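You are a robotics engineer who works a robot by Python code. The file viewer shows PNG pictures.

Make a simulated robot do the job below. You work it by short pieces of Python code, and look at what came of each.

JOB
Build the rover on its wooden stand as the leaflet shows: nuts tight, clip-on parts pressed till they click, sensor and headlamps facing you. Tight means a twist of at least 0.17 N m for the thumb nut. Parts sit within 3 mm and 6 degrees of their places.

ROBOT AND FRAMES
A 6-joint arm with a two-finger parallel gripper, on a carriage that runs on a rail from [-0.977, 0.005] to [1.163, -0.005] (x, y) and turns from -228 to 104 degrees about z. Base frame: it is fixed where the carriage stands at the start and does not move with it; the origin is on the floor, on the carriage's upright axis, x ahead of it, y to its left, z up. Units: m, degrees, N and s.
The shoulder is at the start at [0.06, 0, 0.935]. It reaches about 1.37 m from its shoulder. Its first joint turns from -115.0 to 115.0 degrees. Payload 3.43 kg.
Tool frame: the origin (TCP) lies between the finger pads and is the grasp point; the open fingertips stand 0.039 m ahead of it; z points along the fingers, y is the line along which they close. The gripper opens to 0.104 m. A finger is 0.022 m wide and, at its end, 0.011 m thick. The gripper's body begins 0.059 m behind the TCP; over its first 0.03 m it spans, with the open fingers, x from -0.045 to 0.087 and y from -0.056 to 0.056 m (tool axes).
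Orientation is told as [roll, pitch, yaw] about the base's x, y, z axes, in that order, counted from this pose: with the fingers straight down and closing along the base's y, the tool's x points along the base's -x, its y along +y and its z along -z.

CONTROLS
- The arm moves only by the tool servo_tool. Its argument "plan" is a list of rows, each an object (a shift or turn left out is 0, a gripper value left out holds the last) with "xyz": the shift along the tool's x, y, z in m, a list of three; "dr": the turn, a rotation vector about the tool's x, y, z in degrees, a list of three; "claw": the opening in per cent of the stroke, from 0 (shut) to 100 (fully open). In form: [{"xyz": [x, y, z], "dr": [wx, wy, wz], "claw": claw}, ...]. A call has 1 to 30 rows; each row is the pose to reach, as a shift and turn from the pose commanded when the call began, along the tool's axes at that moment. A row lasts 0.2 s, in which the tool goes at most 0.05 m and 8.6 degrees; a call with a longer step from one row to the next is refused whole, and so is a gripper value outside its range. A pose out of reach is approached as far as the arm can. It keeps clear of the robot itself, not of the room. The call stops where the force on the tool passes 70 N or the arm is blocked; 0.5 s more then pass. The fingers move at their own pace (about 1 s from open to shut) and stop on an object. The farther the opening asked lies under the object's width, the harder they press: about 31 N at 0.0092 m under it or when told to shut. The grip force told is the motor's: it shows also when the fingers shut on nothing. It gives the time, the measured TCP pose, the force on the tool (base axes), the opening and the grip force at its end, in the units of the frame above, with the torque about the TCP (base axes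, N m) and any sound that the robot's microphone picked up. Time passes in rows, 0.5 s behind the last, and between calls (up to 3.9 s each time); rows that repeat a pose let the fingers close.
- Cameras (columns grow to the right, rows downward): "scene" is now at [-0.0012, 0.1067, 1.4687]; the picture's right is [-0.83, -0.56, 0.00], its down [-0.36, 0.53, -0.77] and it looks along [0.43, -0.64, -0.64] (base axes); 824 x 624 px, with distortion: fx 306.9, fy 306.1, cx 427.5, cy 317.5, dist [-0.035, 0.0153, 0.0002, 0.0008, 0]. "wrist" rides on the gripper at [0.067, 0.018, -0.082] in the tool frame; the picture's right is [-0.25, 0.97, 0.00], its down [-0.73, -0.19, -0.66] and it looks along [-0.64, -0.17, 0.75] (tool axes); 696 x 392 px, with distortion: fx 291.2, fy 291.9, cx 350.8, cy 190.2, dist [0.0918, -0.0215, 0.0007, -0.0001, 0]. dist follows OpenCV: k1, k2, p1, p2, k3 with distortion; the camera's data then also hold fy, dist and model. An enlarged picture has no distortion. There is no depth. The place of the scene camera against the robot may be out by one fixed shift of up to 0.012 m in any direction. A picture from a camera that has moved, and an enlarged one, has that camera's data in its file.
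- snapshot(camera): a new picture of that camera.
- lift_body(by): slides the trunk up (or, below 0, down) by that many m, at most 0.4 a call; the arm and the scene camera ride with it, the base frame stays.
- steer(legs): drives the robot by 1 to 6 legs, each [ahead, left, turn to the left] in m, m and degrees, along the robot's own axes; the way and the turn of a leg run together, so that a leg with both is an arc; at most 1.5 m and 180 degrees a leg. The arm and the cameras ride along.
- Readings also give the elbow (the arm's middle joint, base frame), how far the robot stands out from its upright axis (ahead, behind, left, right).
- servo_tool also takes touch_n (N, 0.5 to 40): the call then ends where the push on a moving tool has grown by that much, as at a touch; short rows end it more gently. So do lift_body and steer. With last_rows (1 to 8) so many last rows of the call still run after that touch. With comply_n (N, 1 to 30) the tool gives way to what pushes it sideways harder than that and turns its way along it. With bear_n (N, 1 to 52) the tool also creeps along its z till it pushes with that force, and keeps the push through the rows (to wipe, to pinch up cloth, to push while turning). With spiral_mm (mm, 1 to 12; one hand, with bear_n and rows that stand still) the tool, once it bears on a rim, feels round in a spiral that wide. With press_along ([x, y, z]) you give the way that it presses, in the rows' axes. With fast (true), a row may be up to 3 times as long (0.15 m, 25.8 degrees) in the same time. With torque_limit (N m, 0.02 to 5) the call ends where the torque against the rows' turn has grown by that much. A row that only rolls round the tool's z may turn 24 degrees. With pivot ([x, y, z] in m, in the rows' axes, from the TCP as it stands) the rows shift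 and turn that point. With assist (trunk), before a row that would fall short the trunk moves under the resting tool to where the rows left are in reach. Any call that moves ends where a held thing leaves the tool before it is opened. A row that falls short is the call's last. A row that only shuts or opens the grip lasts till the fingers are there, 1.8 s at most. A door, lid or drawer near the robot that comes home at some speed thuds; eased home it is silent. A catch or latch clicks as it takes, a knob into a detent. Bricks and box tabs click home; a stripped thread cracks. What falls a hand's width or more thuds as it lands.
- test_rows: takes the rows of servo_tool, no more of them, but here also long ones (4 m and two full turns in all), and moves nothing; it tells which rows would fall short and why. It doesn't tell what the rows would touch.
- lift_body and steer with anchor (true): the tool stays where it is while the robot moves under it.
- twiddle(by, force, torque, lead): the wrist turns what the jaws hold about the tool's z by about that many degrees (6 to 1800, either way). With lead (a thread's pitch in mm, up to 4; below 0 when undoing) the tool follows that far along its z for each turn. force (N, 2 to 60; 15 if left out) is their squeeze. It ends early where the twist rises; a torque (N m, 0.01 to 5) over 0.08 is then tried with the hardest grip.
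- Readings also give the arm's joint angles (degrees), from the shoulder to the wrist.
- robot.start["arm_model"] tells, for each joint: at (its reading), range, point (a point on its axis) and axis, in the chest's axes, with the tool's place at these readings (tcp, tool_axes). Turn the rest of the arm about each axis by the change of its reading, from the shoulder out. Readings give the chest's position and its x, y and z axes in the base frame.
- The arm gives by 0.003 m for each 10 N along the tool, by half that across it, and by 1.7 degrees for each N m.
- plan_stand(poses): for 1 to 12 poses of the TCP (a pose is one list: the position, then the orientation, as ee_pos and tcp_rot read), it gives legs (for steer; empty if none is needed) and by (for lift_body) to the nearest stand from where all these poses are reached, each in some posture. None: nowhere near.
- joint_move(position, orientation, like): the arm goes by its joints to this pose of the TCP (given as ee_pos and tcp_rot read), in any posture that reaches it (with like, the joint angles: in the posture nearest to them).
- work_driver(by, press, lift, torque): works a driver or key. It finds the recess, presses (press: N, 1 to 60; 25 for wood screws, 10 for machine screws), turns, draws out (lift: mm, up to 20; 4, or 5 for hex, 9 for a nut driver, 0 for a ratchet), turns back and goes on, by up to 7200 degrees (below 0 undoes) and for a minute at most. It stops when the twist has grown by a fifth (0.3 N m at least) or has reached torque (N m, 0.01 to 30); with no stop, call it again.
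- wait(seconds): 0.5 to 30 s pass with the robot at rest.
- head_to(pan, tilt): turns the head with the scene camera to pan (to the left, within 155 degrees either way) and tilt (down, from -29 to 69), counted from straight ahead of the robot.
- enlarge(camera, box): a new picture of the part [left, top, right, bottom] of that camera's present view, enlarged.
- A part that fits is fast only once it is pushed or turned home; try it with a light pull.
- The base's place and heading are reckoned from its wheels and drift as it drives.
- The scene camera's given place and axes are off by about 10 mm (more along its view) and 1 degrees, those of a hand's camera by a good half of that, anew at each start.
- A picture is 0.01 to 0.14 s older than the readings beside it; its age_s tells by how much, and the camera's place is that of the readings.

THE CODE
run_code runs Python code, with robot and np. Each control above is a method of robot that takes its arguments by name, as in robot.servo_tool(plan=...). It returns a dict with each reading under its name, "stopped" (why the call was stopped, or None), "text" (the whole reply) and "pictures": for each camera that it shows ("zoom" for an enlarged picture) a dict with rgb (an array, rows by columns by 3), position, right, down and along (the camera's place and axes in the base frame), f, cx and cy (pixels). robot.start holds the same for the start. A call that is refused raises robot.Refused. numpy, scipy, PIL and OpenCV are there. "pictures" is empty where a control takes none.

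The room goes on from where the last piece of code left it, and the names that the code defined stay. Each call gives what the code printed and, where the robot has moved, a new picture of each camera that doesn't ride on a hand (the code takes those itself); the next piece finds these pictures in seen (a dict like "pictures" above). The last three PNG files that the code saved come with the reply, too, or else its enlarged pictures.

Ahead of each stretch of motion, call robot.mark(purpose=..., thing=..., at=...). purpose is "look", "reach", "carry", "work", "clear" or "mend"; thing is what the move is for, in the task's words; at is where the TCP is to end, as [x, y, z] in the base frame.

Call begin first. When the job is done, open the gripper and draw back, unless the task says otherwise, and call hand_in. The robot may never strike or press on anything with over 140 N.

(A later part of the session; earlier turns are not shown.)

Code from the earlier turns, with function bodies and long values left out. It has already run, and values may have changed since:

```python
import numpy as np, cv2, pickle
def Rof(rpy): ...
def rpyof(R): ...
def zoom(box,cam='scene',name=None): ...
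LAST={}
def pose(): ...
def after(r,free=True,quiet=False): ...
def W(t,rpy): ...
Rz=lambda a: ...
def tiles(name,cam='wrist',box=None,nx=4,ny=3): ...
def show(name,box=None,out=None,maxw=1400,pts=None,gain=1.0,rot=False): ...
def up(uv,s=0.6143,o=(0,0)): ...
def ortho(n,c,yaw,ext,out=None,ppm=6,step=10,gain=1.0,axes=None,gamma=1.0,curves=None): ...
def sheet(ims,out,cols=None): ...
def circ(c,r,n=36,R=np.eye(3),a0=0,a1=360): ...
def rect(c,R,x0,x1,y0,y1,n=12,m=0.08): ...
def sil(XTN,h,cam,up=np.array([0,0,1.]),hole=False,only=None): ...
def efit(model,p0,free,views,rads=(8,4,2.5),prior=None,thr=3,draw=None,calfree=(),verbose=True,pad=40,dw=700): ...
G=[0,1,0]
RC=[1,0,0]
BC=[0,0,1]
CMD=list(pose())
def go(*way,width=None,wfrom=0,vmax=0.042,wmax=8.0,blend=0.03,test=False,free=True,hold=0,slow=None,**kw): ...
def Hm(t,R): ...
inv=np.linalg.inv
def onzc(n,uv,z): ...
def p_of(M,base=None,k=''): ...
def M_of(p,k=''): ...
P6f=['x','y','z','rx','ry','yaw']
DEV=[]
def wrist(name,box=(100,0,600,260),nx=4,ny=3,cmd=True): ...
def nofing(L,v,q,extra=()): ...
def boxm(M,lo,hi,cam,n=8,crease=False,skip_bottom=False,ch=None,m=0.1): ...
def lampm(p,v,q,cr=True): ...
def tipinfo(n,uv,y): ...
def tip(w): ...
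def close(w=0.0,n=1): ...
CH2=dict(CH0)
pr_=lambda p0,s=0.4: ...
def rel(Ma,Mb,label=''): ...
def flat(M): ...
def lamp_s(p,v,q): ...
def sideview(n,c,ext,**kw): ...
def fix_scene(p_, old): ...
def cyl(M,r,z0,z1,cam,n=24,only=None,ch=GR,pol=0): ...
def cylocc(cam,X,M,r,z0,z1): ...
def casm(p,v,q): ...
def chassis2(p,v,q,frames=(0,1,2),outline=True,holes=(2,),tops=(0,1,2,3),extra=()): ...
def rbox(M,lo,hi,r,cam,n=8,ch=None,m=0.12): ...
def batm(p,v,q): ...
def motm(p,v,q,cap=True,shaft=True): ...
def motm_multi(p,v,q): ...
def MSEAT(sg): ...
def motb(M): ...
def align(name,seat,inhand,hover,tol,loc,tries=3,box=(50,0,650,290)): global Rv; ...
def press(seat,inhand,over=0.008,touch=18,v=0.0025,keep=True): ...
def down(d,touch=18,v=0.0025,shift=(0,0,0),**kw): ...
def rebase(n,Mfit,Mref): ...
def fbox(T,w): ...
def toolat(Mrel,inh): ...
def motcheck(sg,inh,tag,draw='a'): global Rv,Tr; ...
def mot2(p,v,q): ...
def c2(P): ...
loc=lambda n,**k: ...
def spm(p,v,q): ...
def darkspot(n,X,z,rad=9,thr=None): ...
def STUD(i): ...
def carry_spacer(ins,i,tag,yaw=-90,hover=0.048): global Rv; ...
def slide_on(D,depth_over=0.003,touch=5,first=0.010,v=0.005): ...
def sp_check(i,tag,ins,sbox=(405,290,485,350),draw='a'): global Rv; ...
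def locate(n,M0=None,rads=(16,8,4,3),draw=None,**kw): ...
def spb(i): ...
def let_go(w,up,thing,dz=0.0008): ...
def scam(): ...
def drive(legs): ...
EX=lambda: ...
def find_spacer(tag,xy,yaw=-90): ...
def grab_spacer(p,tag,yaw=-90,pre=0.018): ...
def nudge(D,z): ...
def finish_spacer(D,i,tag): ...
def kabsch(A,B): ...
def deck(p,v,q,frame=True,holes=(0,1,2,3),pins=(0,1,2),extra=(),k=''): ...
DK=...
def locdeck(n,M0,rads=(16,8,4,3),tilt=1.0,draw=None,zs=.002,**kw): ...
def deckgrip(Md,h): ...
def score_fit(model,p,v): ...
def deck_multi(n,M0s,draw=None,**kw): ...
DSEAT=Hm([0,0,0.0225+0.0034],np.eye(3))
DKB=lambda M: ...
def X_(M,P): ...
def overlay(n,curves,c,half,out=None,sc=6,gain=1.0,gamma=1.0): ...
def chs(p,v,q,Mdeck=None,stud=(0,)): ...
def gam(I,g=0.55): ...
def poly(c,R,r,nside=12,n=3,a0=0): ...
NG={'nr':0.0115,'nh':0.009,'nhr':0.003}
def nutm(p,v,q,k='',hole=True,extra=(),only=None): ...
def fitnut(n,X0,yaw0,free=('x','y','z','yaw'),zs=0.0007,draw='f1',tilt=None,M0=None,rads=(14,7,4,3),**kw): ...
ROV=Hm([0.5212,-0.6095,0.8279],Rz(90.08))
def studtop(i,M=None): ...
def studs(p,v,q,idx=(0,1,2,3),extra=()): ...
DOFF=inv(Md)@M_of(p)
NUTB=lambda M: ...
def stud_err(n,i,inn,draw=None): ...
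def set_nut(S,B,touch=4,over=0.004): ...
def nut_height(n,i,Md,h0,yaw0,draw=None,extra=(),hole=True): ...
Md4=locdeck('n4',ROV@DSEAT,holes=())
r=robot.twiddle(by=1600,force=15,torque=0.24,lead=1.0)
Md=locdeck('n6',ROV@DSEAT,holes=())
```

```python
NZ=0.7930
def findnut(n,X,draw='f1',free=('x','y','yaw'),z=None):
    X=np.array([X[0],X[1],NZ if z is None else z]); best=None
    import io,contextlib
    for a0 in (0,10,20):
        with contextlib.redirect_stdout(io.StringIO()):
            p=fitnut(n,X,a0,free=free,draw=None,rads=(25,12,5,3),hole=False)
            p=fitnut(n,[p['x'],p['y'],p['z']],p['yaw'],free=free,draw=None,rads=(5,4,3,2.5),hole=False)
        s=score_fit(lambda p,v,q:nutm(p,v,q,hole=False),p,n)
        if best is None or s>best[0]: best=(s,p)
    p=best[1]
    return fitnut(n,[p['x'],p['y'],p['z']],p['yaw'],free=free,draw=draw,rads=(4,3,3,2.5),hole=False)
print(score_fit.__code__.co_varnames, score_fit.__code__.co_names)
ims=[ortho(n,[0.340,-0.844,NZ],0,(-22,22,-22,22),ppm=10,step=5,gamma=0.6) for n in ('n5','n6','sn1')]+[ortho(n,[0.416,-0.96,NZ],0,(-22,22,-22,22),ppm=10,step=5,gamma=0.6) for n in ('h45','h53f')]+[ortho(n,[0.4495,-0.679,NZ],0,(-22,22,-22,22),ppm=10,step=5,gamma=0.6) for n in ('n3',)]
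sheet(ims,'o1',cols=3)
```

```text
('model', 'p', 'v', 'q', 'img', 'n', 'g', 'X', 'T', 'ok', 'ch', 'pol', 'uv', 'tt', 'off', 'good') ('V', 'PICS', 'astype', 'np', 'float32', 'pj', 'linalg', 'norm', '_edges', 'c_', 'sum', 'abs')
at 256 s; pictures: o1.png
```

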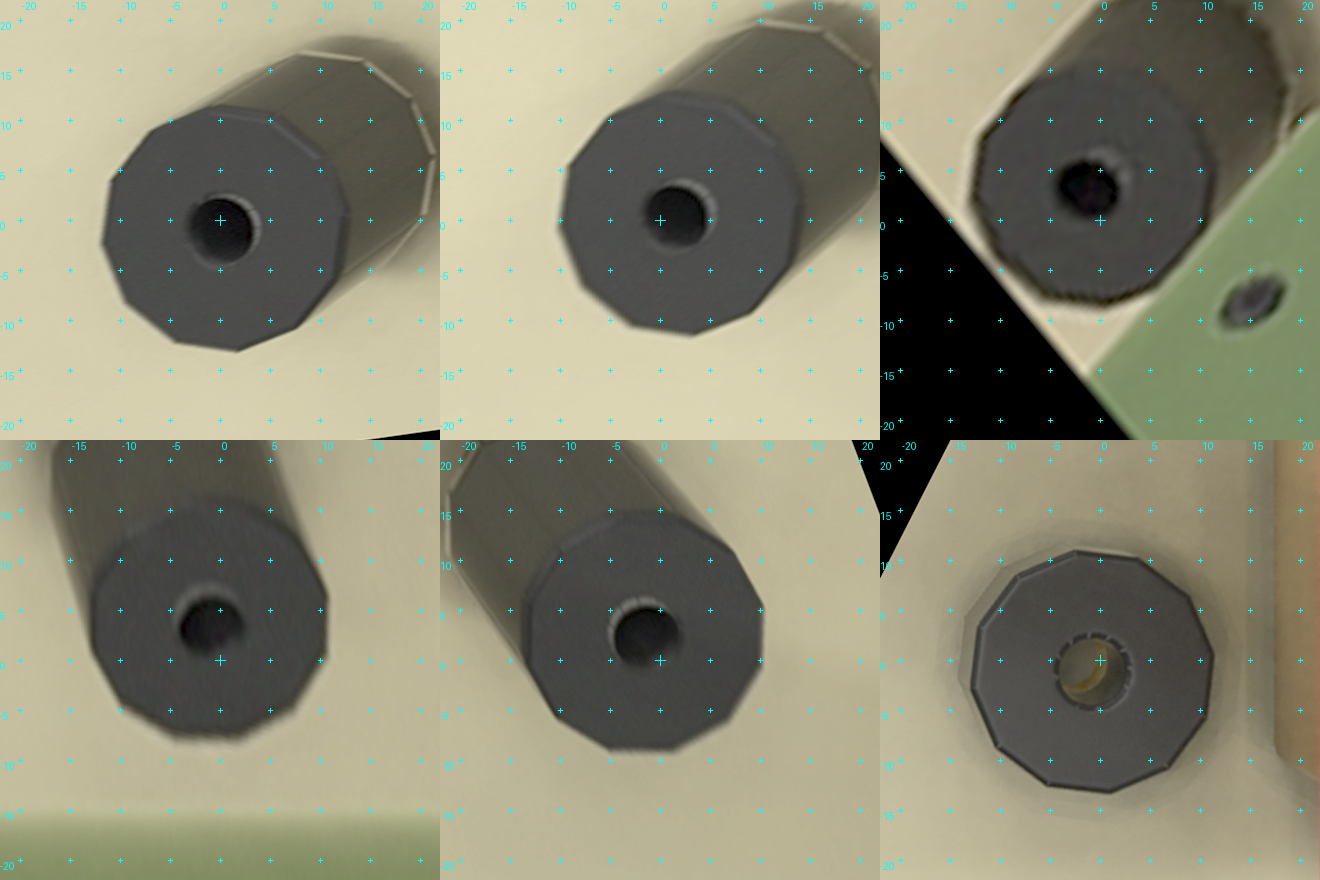

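```python
robot.mark(purpose='clear',thing='first thumb nut',at=[0.4738,-0.682,0.905])
robot.mark(purpose='reach',thing='second thumb nut',at=[0.3408,-0.844,0.8105])
r=go(W(CMD[0]+[0,0,0.022],-165),W([0.40,-0.77,0.905],-112),W([0.343,-0.841,0.865],-70),W([0.3408,-0.844,0.835],-67),width=0.034,blend=0.015)
wrist('n7',box=(0,0,696,300),nx=5,ny=3); show('n7',out='a')
p=findnut('n7',[0.3408,-0.844])
```

```text
t 259.0 pos [ 0.3412 -0.8443  0.8374] rpy [ -0.05  -0.36 -66.88] F [-0.2, 0.2, 0.1] T [0.01, 0.01, -0.01] w 0.0343 gf 0.1 J [-5.7, 50.7, 0.0, 83.1, 0.4, 46.0, -54.8] stop None ["joints allow a turn about the tool's z of: [220.0, -110.0]"]
   meas-cmd mm [ 0.45 -0.27  2.41] deg [-0.35 -0.1   0.12]
a scale 0.5551 box (0, 0, 2522, 1143) (1143, 2522, 3)
x=0.33800(0.00004)  y=-0.84259(0.00003)  yaw=-9.00339(0.88886)
{'n7': (34, 0.25)}
at 259 s; pictures: scene, a.png, f1.png
```

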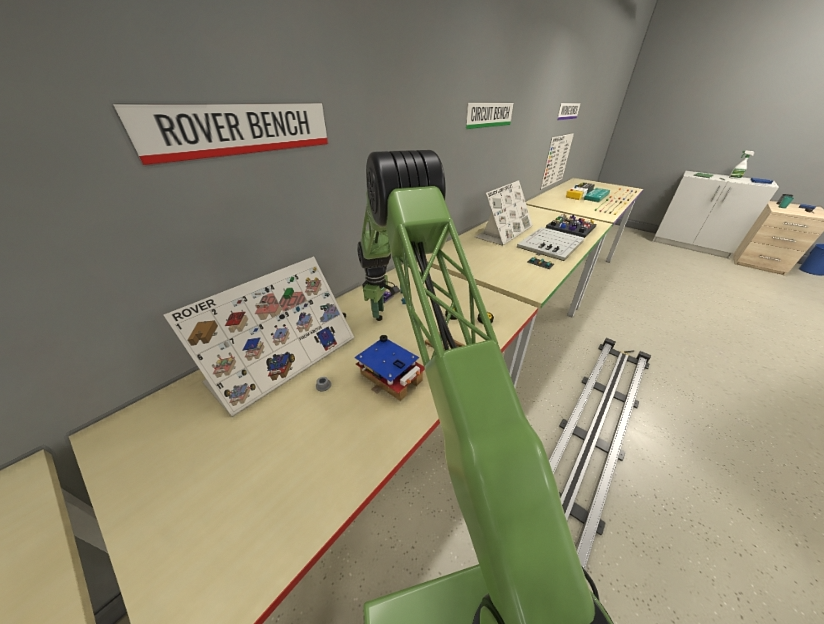

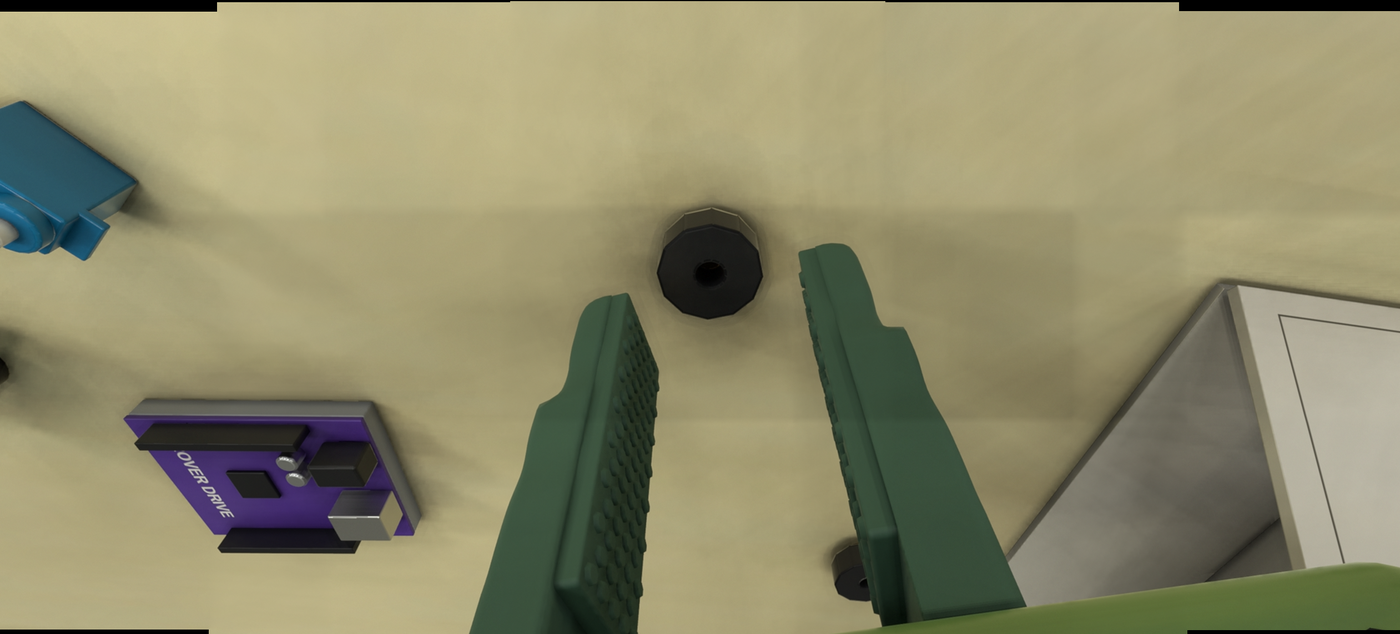

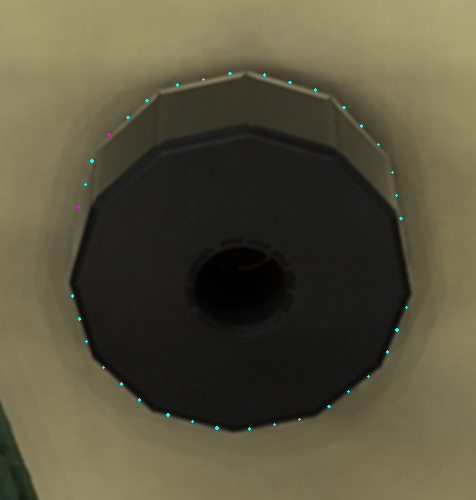

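```python
p=fitnut('n7',[p['x'],p['y'],p['z']],p['yaw'],free=('x','y','z','yaw'),zs=0.002,draw=None,rads=(4,4,3,2.5),hole=False)
p1=fitnut('n1',[0.46015,-0.78635,0.7922],18,free=('x','y','z','yaw'),zs=0.002,draw=None,rads=(4,4,3,2.5),hole=False)
p2=fitnut('n2',[0.46048,-0.78624,0.7925],18,free=('x','y','z','yaw'),zs=0.002,draw=None,rads=(4,4,3,2.5),hole=False)
print(DEV[-6:] if isinstance(DEV,list) else DEV)
```

```text
x=0.33816(0.00004)  y=-0.84368(0.00012)  z=0.79133(0.00023)  yaw=-8.93692(0.82996)
{'n7': (35, 0.23)}
x=0.46007(0.00014)  y=-0.78633(0.00009)  z=0.79230(0.00029)  yaw=18.20239(1.06837)
{'n1': (34, 0.18)}
x=0.46048(0.00016)  y=-0.78625(0.00009)  z=0.79249(0.00026)  yaw=18.33938(1.24505)
{'n2': (27, 0.14)}
[(array([ 0.385 , -0.5644,  0.8484]), array([-0.0005, -0.0016, -0.0005]), array([ 0.2076, -0.1471, -0.2728]), array([ 0.1035, -0.2229, -0.1935])), (array([ 0.5199, -0.5765,  0.8987]), array([-0.0007, -0.0011, -0.0005]), array([-0.2032, -0.4013, -0.1911]), array([-0.1361, -0.3054, -0.2327])), (array([ 0.462, -0.785,  0.835]), array([-0.0002, -0.0023,  0.0003]), array([ 0.2832, -0.0844, -0.0091]), array([ 0.3161,  0.0104, -0.1003])), (array([ 0.4603, -0.7864,  0.81  ]), array([-0.0006, -0.0025, -0.0003]), array([ 0.1074, -0.1792, -0.046 ]), array([ 0.174 , -0.1405, -0.0998])), (array([ 0.4745, -0.6812,  0.896 ]), array([-0.0003, -0.0003, -0.0006]), array([ 0.1971, -0.2502, -0.0058]), array([ 0.1741, -0.1403,  0.0002])), (array([ 0.3408, -0.844 ,  0.835 ]), array([ 0.    , -0.    ,  0.0016]), array([-0.3479, -0.0953,  0.1165]), array([-0.2759, -0.1177,  0.2   ]))]
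at 259 s; pictures: none, as the robot has not moved
```

```python
def pick_nut(p,psi,name,thing):
    X=np.array([p['x'],p['y'],p['z']+0.0182])
    robot.mark(purpose='reach',thing=thing,at=[float(v) for v in X])
    go(W(X+[0,0,0.015],psi),W(X,psi),vmax=0.012,blend=0.004)
    close(0.016)
    wrist(name,box=(250,60,450,220),nx=2,ny=1)
    pp=fitnut(name,X-[0,0,0.0182],psi,draw=None,hole=False,zs=0.001)
    inn=inv(Hm(*CMD))@M_of(pp); print('in hand mm',inn[:3,3]*1000)
    return inn
inn=pick_nut(p,-69,'n8','second thumb nut')
assert np.hypot(*inn[:2,3])<0.0015 and 0.022<LAST['grip_width']<0.026
S=studtop(1)
robot.mark(purpose='carry',thing='second thumb nut',at=[float(S[0]),float(S[1]),0.889])
r=go(W([0.345,-0.835,0.87],-69),W([0.45,-0.70,0.925],-50),W([S[0]-0.012,S[1]-0.014,0.915],-30),W([S[0],S[1],0.8965],-30),blend=0.02)
wrist('n9',box=(0,0,696,300),nx=5,ny=3); show('n9',out='a')
S,B=stud_err('n9',1,inn,draw='f1')
```

```text
t 260.2 pos [ 0.3386 -0.8434  0.8104] rpy [ -0.02  -0.25 -68.81] F [-0.2, 0.1, 0.0] T [0.0, -0.01, 0.0] w 0.0343 gf 0.0 J [-5.5, 52.2, 0.0, 83.4, 0.4, 44.3, -53.1] stop None ["joints allow a turn about the tool's z of: [220.0, -120.0]"]
   meas-cmd mm [0.44 0.28 0.85] deg [-0.24 -0.07  0.19]
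t 260.9 pos [ 0.3385 -0.8435  0.8103] rpy [ -0.02  -0.25 -68.81] F [-0.2, 0.0, -0.4] T [-0.01, -0.02, -0.01] w 0.0249 gf 27.5 J [-5.5, 52.2, 0.0, 83.4, 0.4, 44.3, -53.1] stop None ['mean force: [-0.02, -0.12, 0.0]', "joints allow a turn about the tool's z of: [220.0, -120.0]"]
x=0.33846(0.00006)  y=-0.84407(0.00016)  z=0.79117(0.00025)  yaw=-68.81168(1.28013)
{'n8': (31, 0.17)}
in hand mm [-0.4628  0.1343 18.3621]
t 264.3 pos [ 0.567  -0.564   0.8949] rpy [ -0.27  -0.29 -29.79] F [0.0, -0.4, 0.7] T [0.0, 0.02, -0.02] w 0.0249 gf 27.3 J [-10.4, 27.9, 0.0, 131.0, 0.8, 20.9, -87.6] stop None ["joints allow a turn about the tool's z of: [260.0, -80.0]"]
   meas-cmd mm [-0.98  0.56 -1.6 ] deg [-0.38 -0.12  0.21]
a scale 0.5551 box (0, 0, 2522, 1143) (1143, 2522, 3)
x=0.52192(0.00002)  y=-0.60865(0.00008)  z=0.85486(0.00012)  rx=0.11081(0.05857)  ry=0.43777(0.05631)  yaw=90.03751(0.03217)
{'n9': (95, 0.25)}
stud [ 0.5688 -0.5641  0.8607] nut bottom [ 0.5684 -0.5647  0.8661] stud-nut mm [ 0.3328  0.6062 -5.4522]
at 264 s; pictures: scene, a.png, f1.png
```

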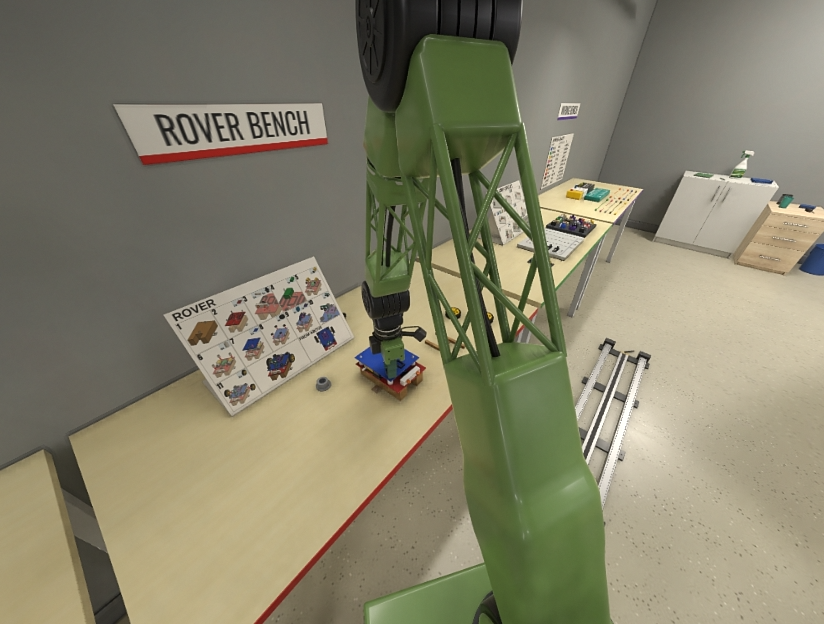

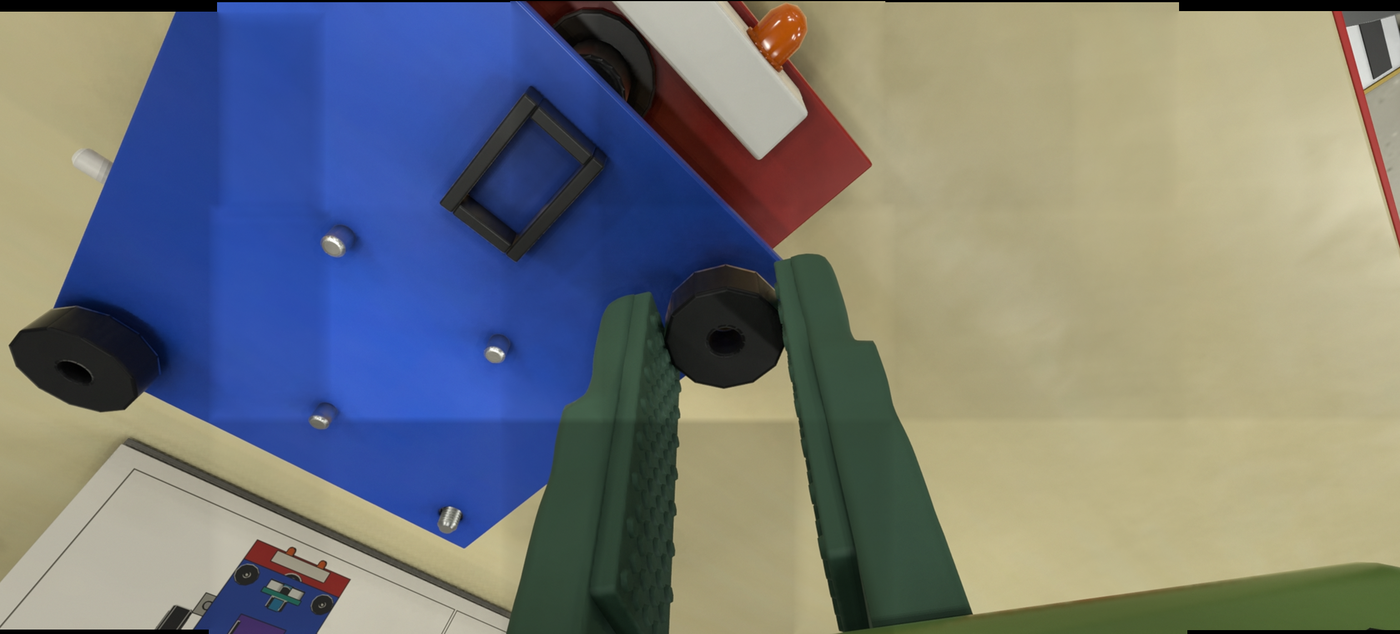

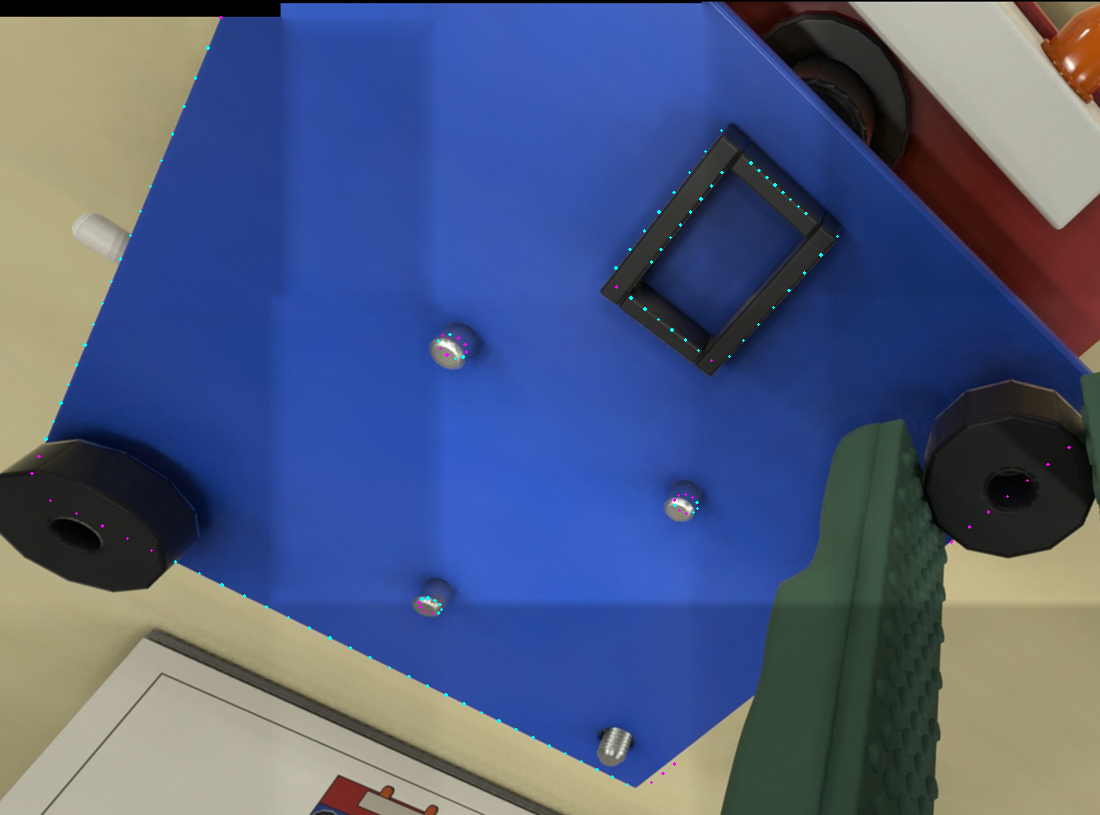

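```python
NUTS_ON=[2]
def deck2(p,v,q,occ=(),pins=True,frame=True,free_studs=(),nuts=None):
    M=M_of(p); cam=q['position']; R=M[:3,:3]; c=M[:3,3]; L=[]
    X,T,ok=sil(rect(c,R,DK['d0'],DK['d1'],-DK['dW'],DK['dW'],n=40,m=0.02),DK['dth'],cam,R[:,2])
    L.append((X,T,ok,[-0.5,-0.5,1],0))
    if frame:
        F=M@Hm([DK['sfx'],0,0],np.eye(3)); a,b,h,w=DK['sfa'],DK['sfb'],DK['sfh'],DK['sfw']
        X,T,ok=sil(rect(X_(F,[0,0,h])[0],R,-a,a,-b,b,n=8,m=0.15),h,cam,R[:,2]); L.append((X,T,ok,BC,0))
        X,T,ok=sil(rect(X_(F,[0,0,h])[0],R,-a+w,a-w,-b+w,b-w,n=8,m=0.2),h,cam,R[:,2],hole=True,only='top'); L.append((X,T,ok,BC,0))
    if pins:
        for x,y in ((DK['p1x'],DK['p1y']),(DK['p1x'],-DK['p1y']),(DK['p2x'],0)):
            cc=X_(M,[x,y,DK['ph']])[0]
            X,T,N=circ(cc,p.get('ptr',0.0017),n=14); L.append((X,T,np.ones(len(X),bool),RC,0))
    for i in free_studs:
        cc=X_(M@DOFF@STUD(i),[0,0,CH2['sth']])[0]
        X,T,N=circ(cc,0.00197,n=14); L.append((X,T,np.ones(len(X),bool),RC,0))
    ex=list(occ)+[NUTB(M@DOFF@STUD(i)@Hm([0,0,0.0259+0.013],np.eye(3))) for i in (NUTS_ON if nuts is None else nuts)]
    return nofing(L,v,q,extra=ex)
import io,contextlib
def locdeck2(n,M0=None,draw=None,tilt=0.4,zs=0.0015,spread=0.0015,**kw):
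    M0=ROV@DSEAT if M0 is None else M0; m=lambda p,v,q:deck2(p,v,q,**kw); res=[]
    for d in ([0,0,0],[1,0,0],[-1,0,0],[0,1,0],[0,-1,0],[0,0,1],[0,0,-1]):
        p=p_of(M0); p0=dict(p)
        for k,dd in zip('xyz',d): p[k]+=dd*spread
        pr={'x':(p0['x'],0.003),'y':(p0['y'],0.003),'z':(p0['z'],zs),'rx':(p0['rx'],tilt),'ry':(p0['ry'],tilt),'yaw':(p0['yaw'],0.6)}
        p=efit(m,p,P6f,[n],rads=(14,9,5,3),prior=pr,verbose=False)
        res.append((score_fit(m,p,n),p))
    res.sort(key=lambda a:-a[0]); print('scores',[int(a[0]) for a in res])
    p=efit(m,res[0][1],P6f,[n],rads=(3,2.5),prior=pr,draw=draw,dw=1100)
    return M_of(p)
Mn=Hm(*CMD)@inn
Md=locdeck2('n9',draw='f1',occ=[NUTB(Mn)])
S=X_(Md@DOFF@STUD(1),[0,0,CH2['sth']])[0]; print((S-B)*1000)
```

```text
Traceback (most recent call last):
  File "code136", line 32, in <module>
    Md=locdeck2('n9',draw='f1',occ=[NUTB(Mn)])
  File "code136", line 28, in locdeck2
    res.sort(key=lambda a:-a[0]); print('scores',[int(a[0]) for a in res])
    ~~~~~~~~^^^^^^^^^^^^^^^^^^^^
  File "code136", line 28, in <lambda>
    res.sort(key=lambda a:-a[0]); print('scores',[int(a[0]) for a in res])
                          ^^^^^
TypeError: bad operand type for unary -: 'tuple'
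at 264 s; pictures: none, as the robot has not moved
```

```python
def locdeck2(n,M0=None,draw=None,tilt=0.4,zs=0.0015,spread=0.0015,**kw):
    M0=ROV@DSEAT if M0 is None else M0; m=lambda p,v,q:deck2(p,v,q,**kw); res=[]
    for d in ([0,0,0],[1,0,0],[-1,0,0],[0,1,0],[0,-1,0],[0,0,1],[0,0,-1]):
        p=p_of(M0); p0=dict(p)
        for k,dd in zip('xyz',d): p[k]+=dd*spread
        pr={'x':(p0['x'],0.003),'y':(p0['y'],0.003),'z':(p0['z'],zs),'rx':(p0['rx'],tilt),'ry':(p0['ry'],tilt),'yaw':(p0['yaw'],0.6)}
        p=efit(m,p,P6f,[n],rads=(14,9,5,3),prior=pr,verbose=False)
        res.append((score_fit(m,p,n),p))
    res.sort(key=lambda a:-a[0][0]); print('scores',[(int(a[0][0]),int(a[0][1])) for a in res])
    p=efit(m,res[0][1],P6f,[n],rads=(3,2.5),prior=pr,draw=draw,dw=1100)
    return M_of(p)
Md=locdeck2('n9',draw='f1',occ=[NUTB(Mn)])
S=X_(Md@DOFF@STUD(1),[0,0,CH2['sth']])[0]; print((S-B)*1000)
```

```text
scores [(112, 196), (112, 196), (89, 197), (89, 197), (89, 197), (89, 197), (63, 191)]
x=0.52172(0.00002)  y=-0.61121(0.00004)  z=0.85422(0.00008)  rx=0.28640(0.04871)  ry=-0.38276(0.04302)  yaw=89.74497(0.02359)
{'n9': (145, 0.18)}
[ 0.3771 -2.2825 -5.5945]
at 264 s; pictures: f1.png
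```

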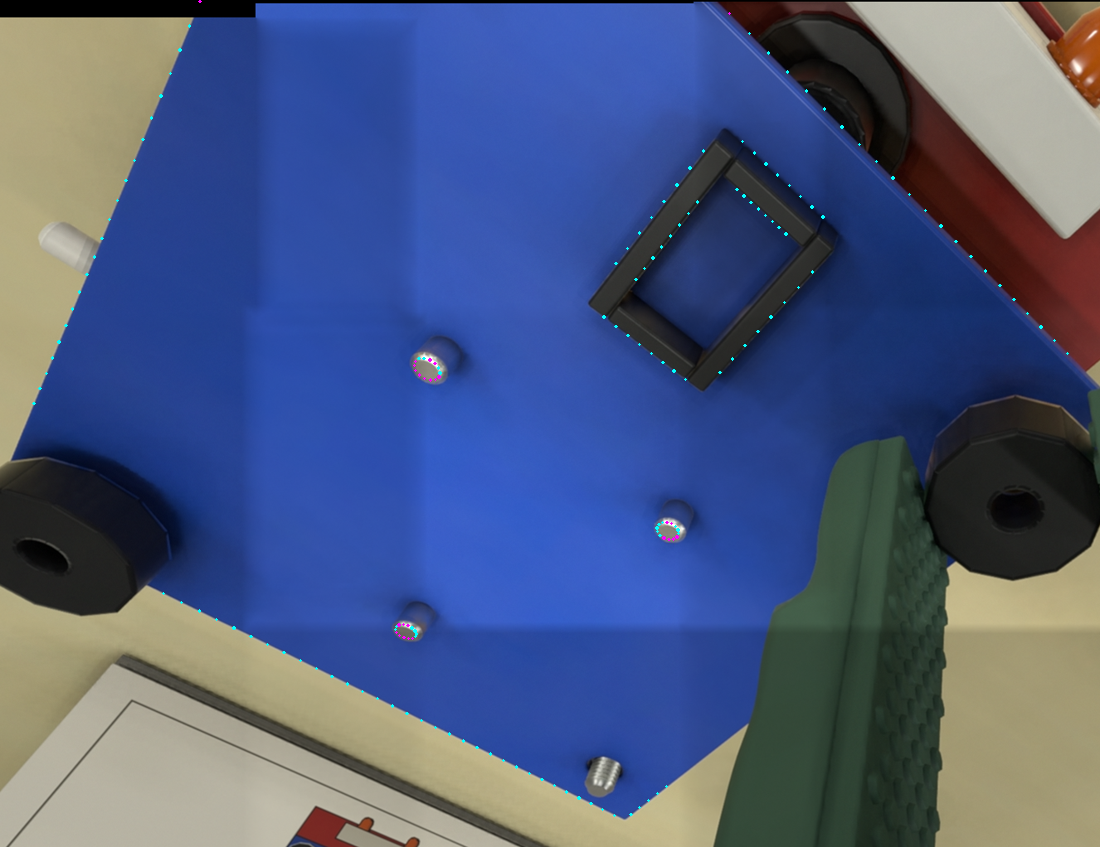

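```python
def under(n,Md,free_studs,occ=(),draw=None):
    """chassis pose (x,y,yaw in the deck's frame) from its visible outline and the bare studs"""
    def Mc_(p): return Md@Hm([p['u'],p['v'],-0.0259],Rz(p['a']))
    def m(p,v,q):
        M=Mc_(p); cam=q['position']; R=M[:3,:3]
        X,T,ok=sil(rect(M[:3,3],R,-CH2['L'],CH2['L'],-CH2['Wd'],CH2['Wd'],n=90,m=0.01),CH2['th'],cam,R[:,2])
        o=[(M@a,np.array(b)-0.001,np.array(c_)+0.001) for a,b,c_ in EX()]+[DKB(Md)]+list(occ)+[NUTB(M@STUD(i)@Hm([0,0,0.039],np.eye(3))) for i in NUTS_ON]
        L=nofing([(X,T,ok,G,0)],v,q,extra=o)
        return L+studs(p_of(M,CH2),v,q,idx=free_studs,extra=list(occ))
    p={'u':DOFF[0,3],'v':DOFF[1,3],'a':np.degrees(np.arctan2(DOFF[1,0],DOFF[0,0]))}
    p=efit(m,p,['u','v','a'],[n],rads=(8,5,3),prior={'u':(0,0.0007),'v':(0,0.0007),'a':(0,0.4)},draw=draw,dw=1100)
    return Mc_(p)
Mc=under('n9',Md,(3,),occ=[NUTB(Mn)],draw='f1')
S=X_(Mc@STUD(1),[0,0,CH2['sth']])[0]; print((S-B)*1000)
```

```text
u=0.00073(0.00003)  v=-0.00021(0.00003)  a=-0.04024(0.02096)
{'n9': (61, 0.22)}
[ 0.5867 -1.2135 -5.5885]
at 264 s; pictures: f1.png
```

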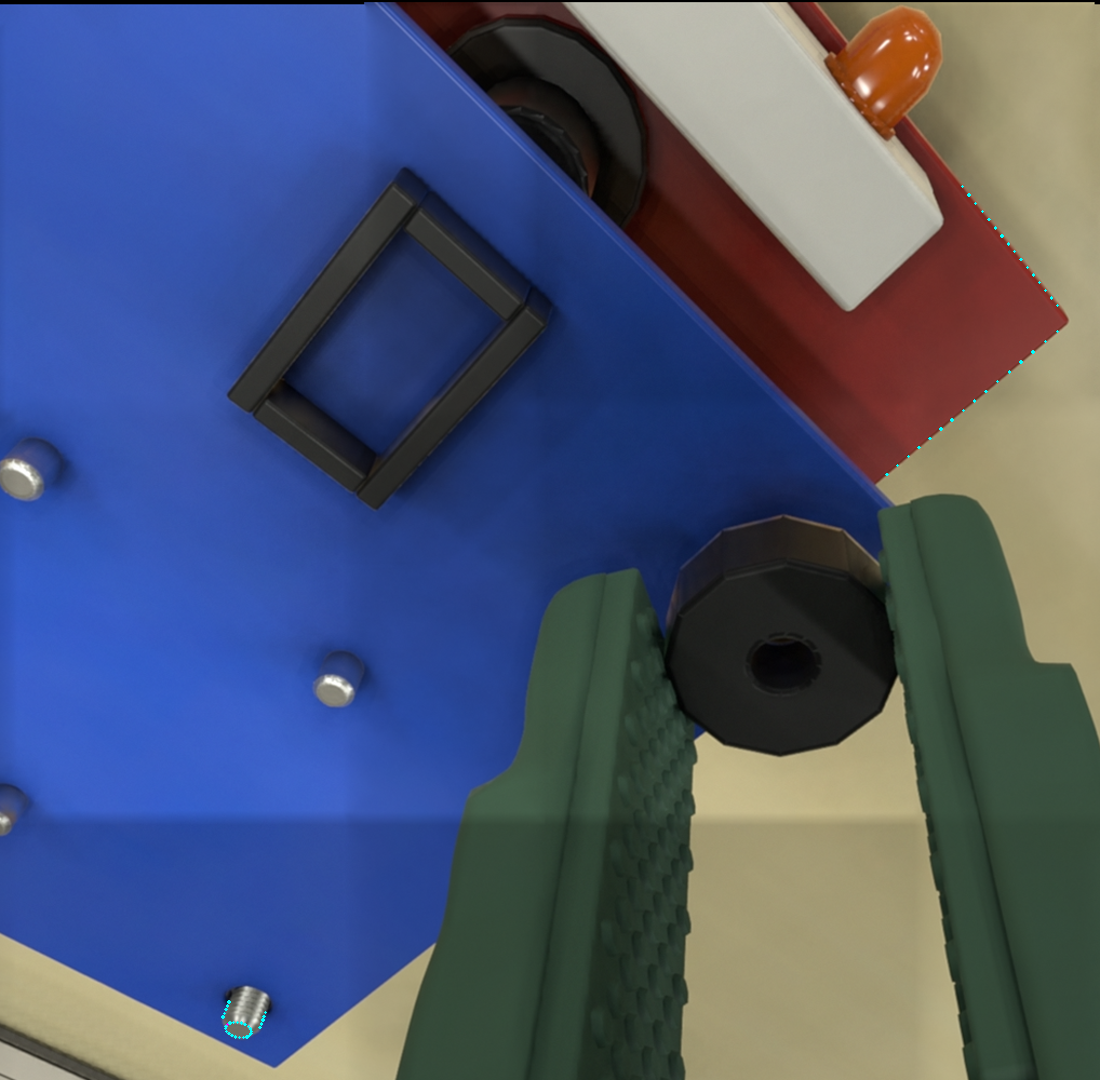

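```python
DOFF=inv(Md)@Mc
robot.mark(purpose='carry',thing='second thumb nut',at=[float(S[0]),float(S[1]),0.890])
zt=set_nut(S,B)
wrist('n10',box=(0,0,696,300),nx=5,ny=3)
Md=locdeck2('n10',occ=[NUTB(Hm(*CMD)@inn)])
pp=fitnut('n10',None,None,M0=Hm(*CMD)@inn,draw='f1',zs=0.0002,hole=False)
N=inv(Md@DOFF@STUD(1))@M_of(pp); print('nut top vs stud foot',N[:3,3]*1000-[0,0,25.9])
```

```text
t 265.8 pos [ 0.5669 -0.5659  0.8896] rpy [ -0.13  -0.24 -29.93] F [-0.8, -0.2, -0.2] T [-0.01, 0.04, 0.01] w 0.0249 gf 27.6 J [-10.5, 28.5, 0.0, 131.2, 0.8, 20.1, -87.5] stop stopped in row 5: the force on the tool changed by as much as was asked; the commanded pose now lies on the row's line, as far along as the tool got ["joints allow a turn about the tool's z of: [260.0, -80.0]", "stopped in row 5: the force on the tool changed by as much as was asked; the commanded pose now lies on the row's line, as far along as the tool got"]
   meas-cmd mm [-1.65 -0.13  2.69] deg [-0.23 -0.14  0.07]
   cmd now [ 0.5685 -0.5658  0.8891]
below first-touch height mm 1.7622776584521604
scores [(113, 195), (113, 195), (113, 195), (87, 195), (87, 195), (87, 195), (62, 190)]
x=0.52187(0.00001)  y=-0.61133(0.00004)  z=0.85329(0.00007)  rx=0.27770(0.04432)  ry=-0.34855(0.04008)  yaw=89.89499(0.02168)
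{'n10': (143, 0.16)}
x=0.56894(0.00006)  y=-0.56569(0.00007)  z=0.87092(0.00011)  yaw=-29.52448(0.92192)
{'n10': (32, 0.22)}
nut top vs stud foot [ 0.2522  0.1581 17.5822]
at 266 s; pictures: scene, f1.png
```

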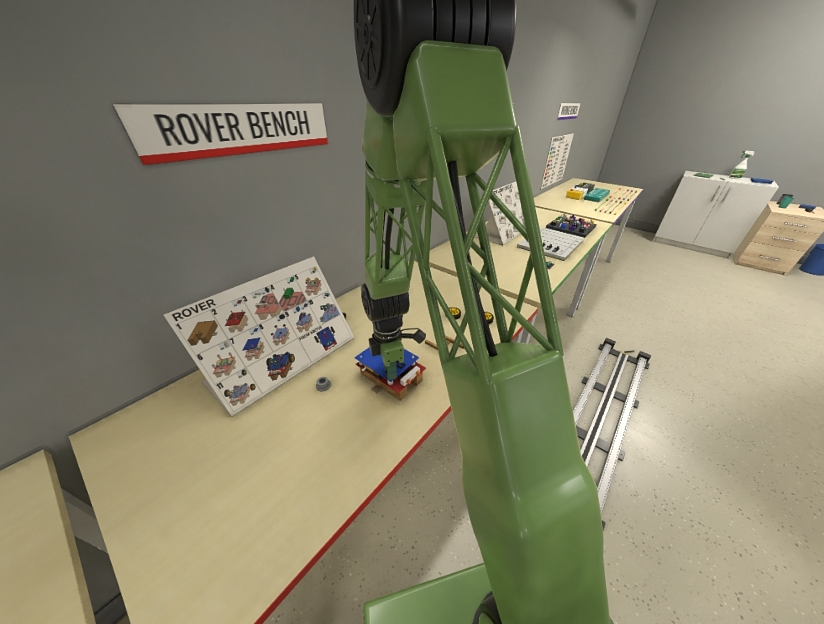

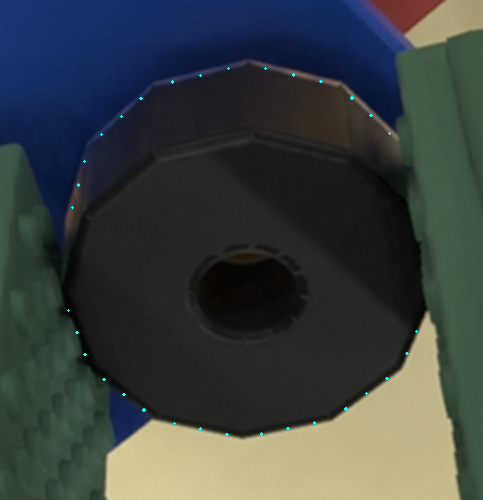

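```python
def screw(thing,by=1800):
    robot.mark(purpose='work',thing=thing,at=[float(v) for v in CMD[0]-[0,0,0.0045]])
    r=robot.twiddle(by=by,force=15,torque=0.24,lead=1.0)
    after(r,free=False)
    t,R=pose(); CMD[0]=np.array(t); CMD[1]=Rof([0,0,rpyof(R)[2]])@np.eye(3)
    CMD[1]=R
    return r
r=screw('second thumb nut')
print(CMD[0],rpyof(CMD[1]))
wrist('n11',box=(0,0,696,300),nx=5,ny=3); show('n11',out='a')
tiles('sn11','scene',box=(375,360,410,395),nx=1,ny=1); show('sn11',out='b')
```

```text
t 332.6 pos [ 0.5695 -0.5679  0.8847] rpy [ 0.96  0.59 89.83] F [-0.4, -0.1, -0.1] T [0.01, -0.02, -0.01] w 0.038 gf 0.1 J [-11.0, 28.9, 0.0, 131.7, -2.0, 18.6, 156.0] stop None ['mean force: [-0.31, -0.19, 0.14]', 'fingers rolled: 1320.0', 'strokes: 8']
[ 0.5695 -0.5679  0.8847] [ 0.9626  0.593  89.8305]
a scale 0.5551 box (0, 0, 2522, 1143) (1143, 2522, 3)
b scale 1.8622 box (0, 0, 535, 537) (537, 535, 3)
at 333 s; pictures: scene, a.png, b.png
```

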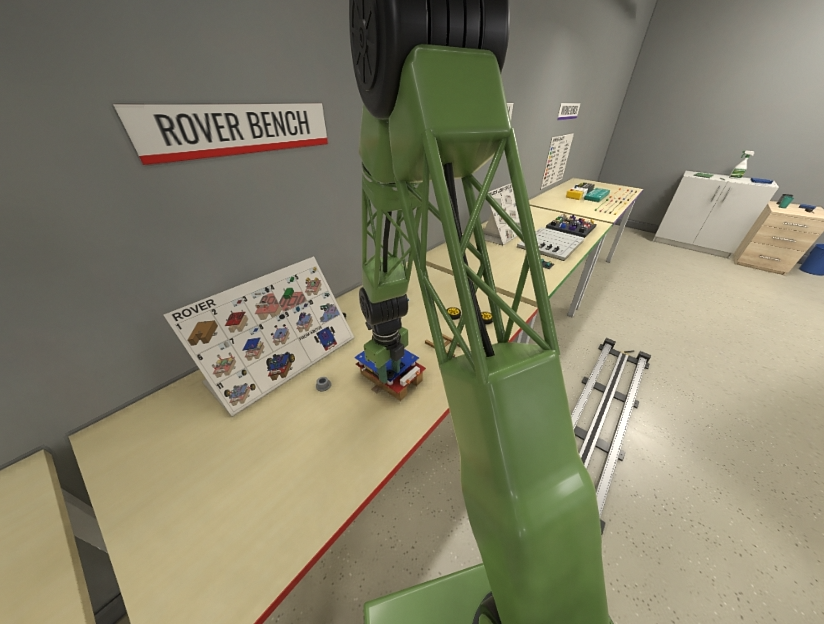

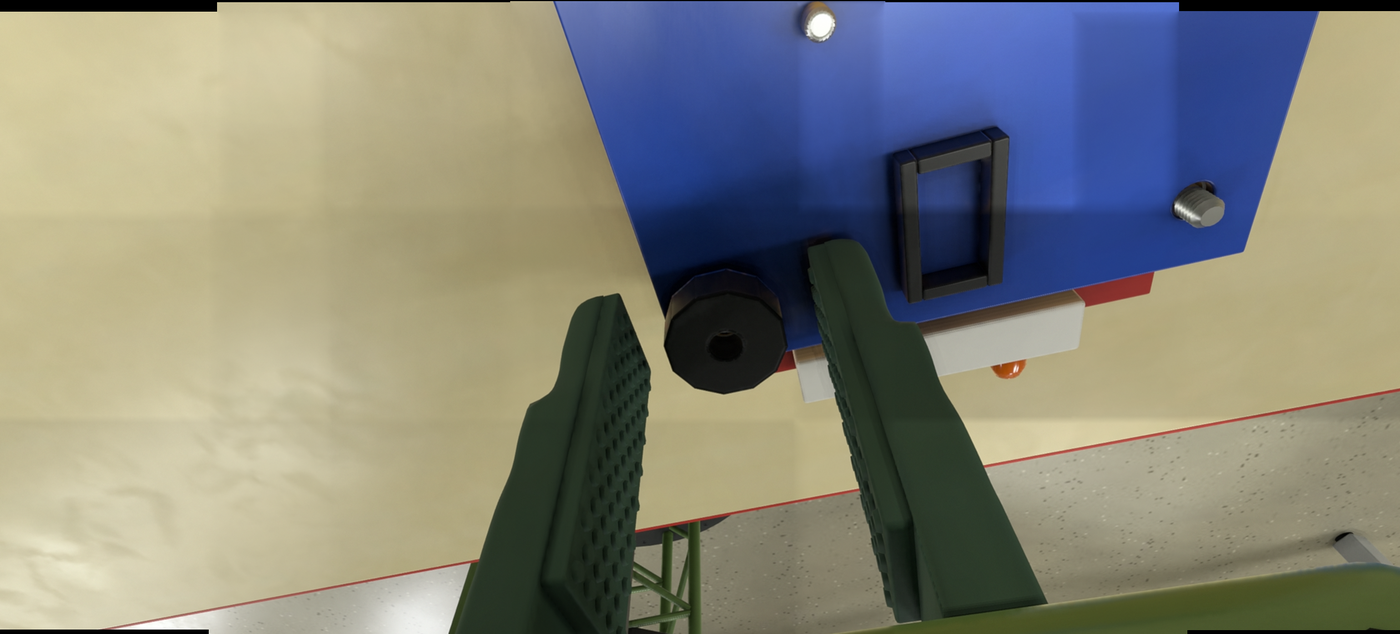

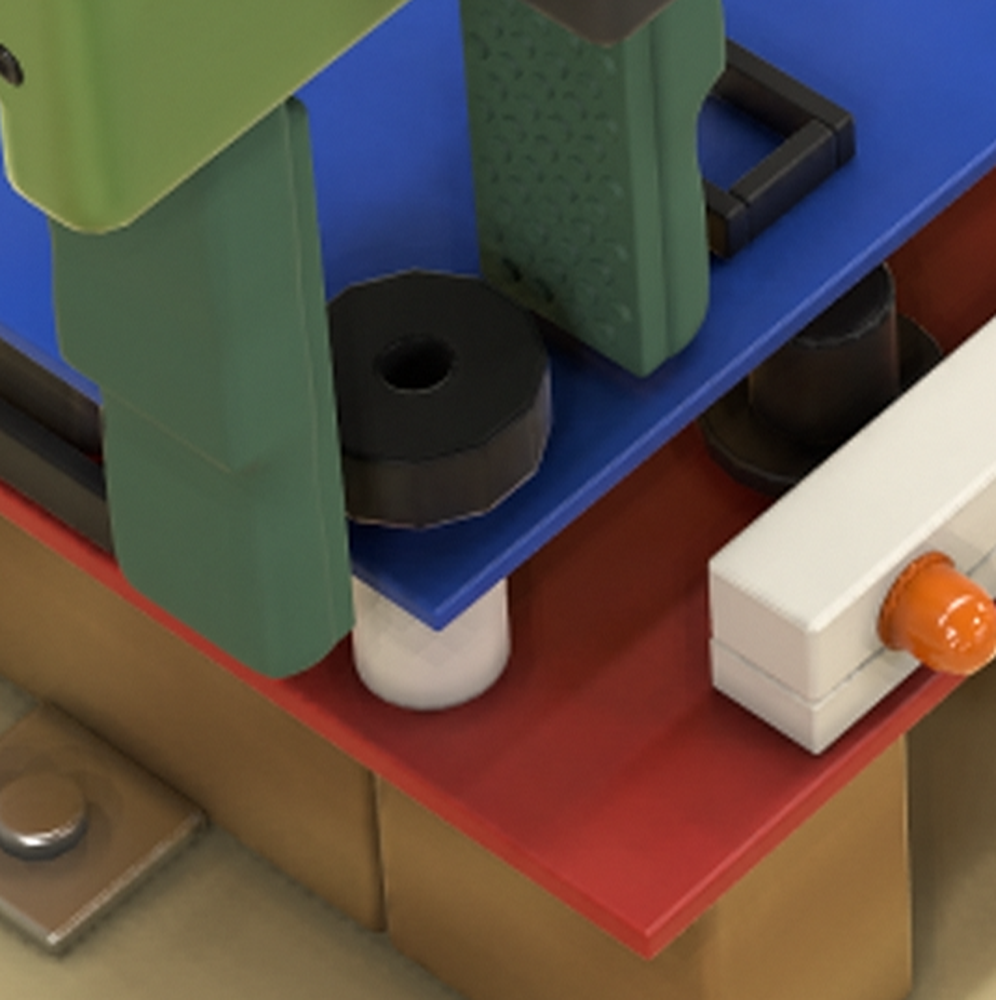

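```python
def nut_state(n,i):
    Md=locdeck2(n,nuts=list(set(NUTS_ON+[i])),tilt=0.6,zs=0.002)
    best=None
    for a0 in (0,10,20):
        with contextlib.redirect_stdout(io.StringIO()):
            p=nut_height(n,i,Md,0.0135,a0,hole=False)
        print('  h',round(p['h']*1000,2),'a',round(p['a'],1),end=';')
    T=inv(Md@DOFF@STUD(i)@Hm([0,0,0.0259],np.eye(3)))@Hm(*CMD)
    print('\nTCP vs stud foot mm',T[:3,3]*1000,'tilt',np.degrees(np.arccos(-T[2,2])).round(2))
    return Md
Md=nut_state('n11',1)
```

```text
scores [(88, 207), (64, 207), (49, 205), (49, 205), (49, 205), (45, 201), (28, 205)]
x=0.52172(0.00002)  y=-0.61309(0.00003)  z=0.85500(0.00007)  rx=0.01698(0.04280)  ry=0.21179(0.08137)  yaw=89.64088(0.04174)
{'n11': (102, 0.25)}
  h 13.85 a -0.4;  h 13.93 a 1.5;  h 13.93 a 28.2;
TCP vs stud foot mm [-0.2422 -0.4081 29.8878] tilt 1.02
at 333 s; pictures: none, as the robot has not moved
```

```python
def screw(thing,by=1800,lead=1.0):
    robot.mark(purpose='work',thing=thing,at=[float(v) for v in CMD[0]-[0,0,0.001 if by<1000 else 0.0045]])
    r=robot.twiddle(by=by,force=15,torque=0.24,lead=lead)
    after(r,free=False)
    t,R=pose(); CMD[0]=np.array(t); CMD[1]=R
    return r
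r=screw('second thumb nut',by=720,lead=0.5)
wrist('n12',box=(0,0,696,300),nx=5,ny=3); show('n12',out='a')
Md=nut_state('n12',1)
```

```text
t 353.7 pos [ 0.5697 -0.5644  0.8831] rpy [   0.81   -0.71 -178.26] F [0.7, -0.2, -0.2] T [-0.01, 0.02, -0.01] w 0.0375 gf 0.1 J [-10.9, 28.9, 0.0, 131.9, -0.8, 18.1, 62.8] stop the twist at the wrist rose to the torque asked for ['mean force: [-0.17, -0.29, -0.03]', 'fingers rolled: 128.0', 'strokes: 3', 'stopped: the twist at the wrist rose to the torque asked for']
a scale 0.5551 box (0, 0, 2522, 1143) (1143, 2522, 3)
scores [(139, 163), (139, 163), (139, 163), (139, 163), (139, 163), (139, 163), (138, 163)]
x=0.52138(0.00004)  y=-0.61031(0.00004)  z=0.85391(0.00005)  rx=-0.21220(0.03946)  ry=0.13094(0.04838)  yaw=90.02830(0.02930)
{'n12': (151, 0.19)}
  h 13.61 a 6.5;  h 13.63 a 7.9;  h 13.4 a 15.9;
TCP vs stud foot mm [ 0.2601 -1.4325 29.0884] tilt 1.14
at 354 s; pictures: scene, a.png
```

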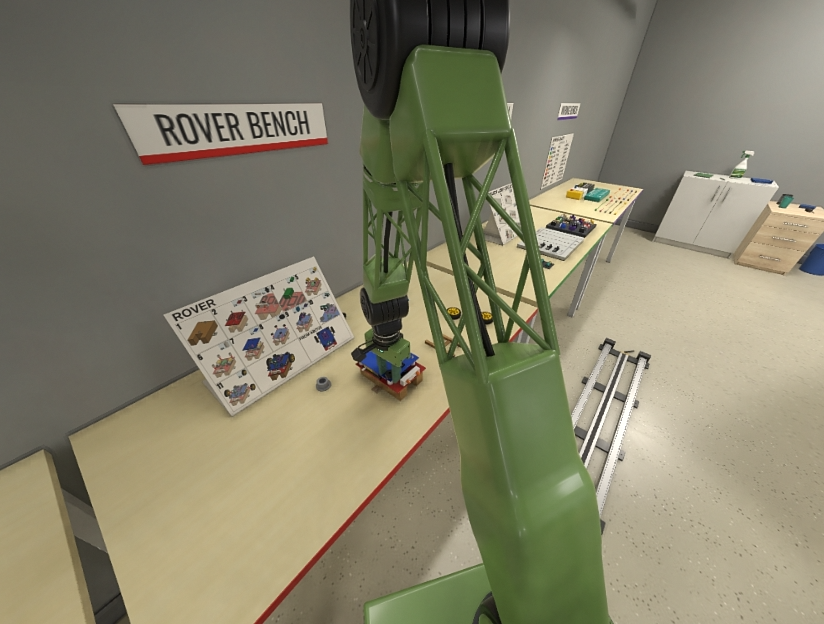

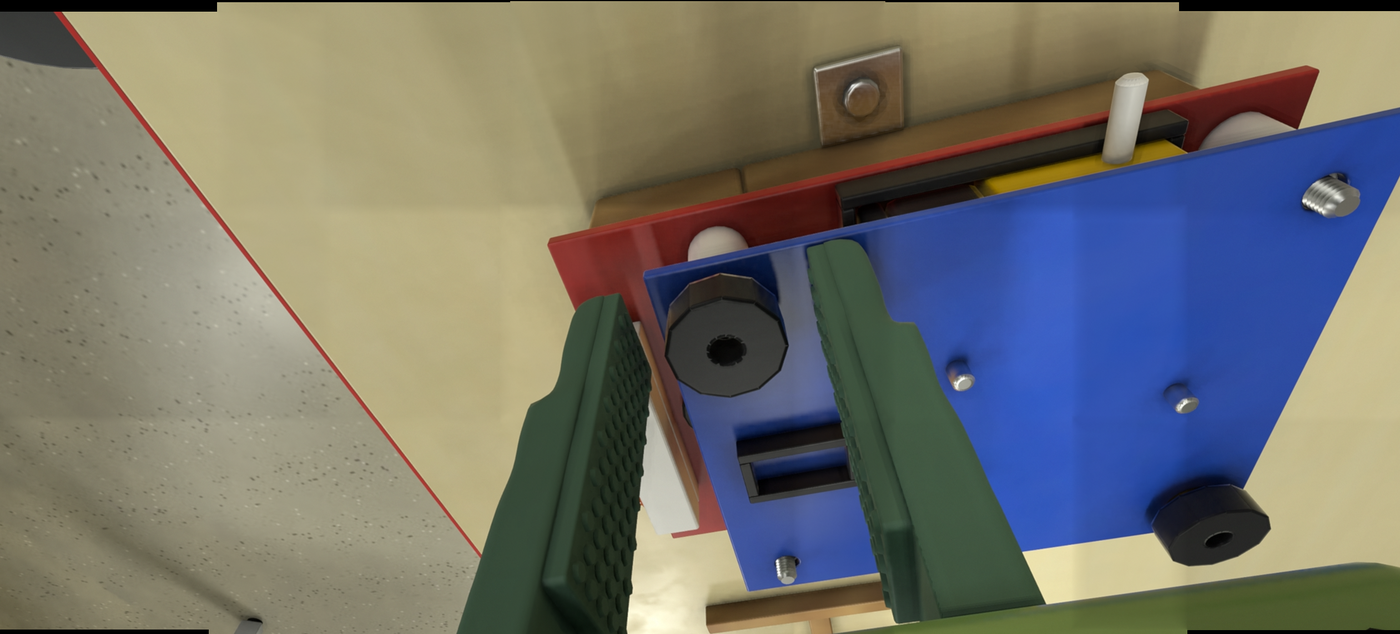

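```python
NUTS_ON=[2,1]
for uv in ((1225,283),(1008,555),(1100,440),(1238,288),(1400,303)):
    print(uv,onzc('n7',up(uv,0.5551),0.7805))
show('h53f',out='a'); show('h45',out='b')
zoom((295,245,365,360),'scene','lf')
```

```text
(1225, 283) [ 0.4691 -0.8331  0.7805]
(1008, 555) [ 0.4659 -0.9487  0.7805]
(1100, 440) [ 0.4676 -0.889   0.7805]
(1238, 288) [ 0.4733 -0.834   0.7805]
(1400, 303) [ 0.5182 -0.8319  0.7805]
a scale 0.6143 box (0, 0, 2279, 1134) (1134, 2279, 3)
b scale 0.7671 box (0, 0, 1825, 1122) (1122, 1825, 3)
at 354 s; pictures: a.png, b.png, lf.png
```

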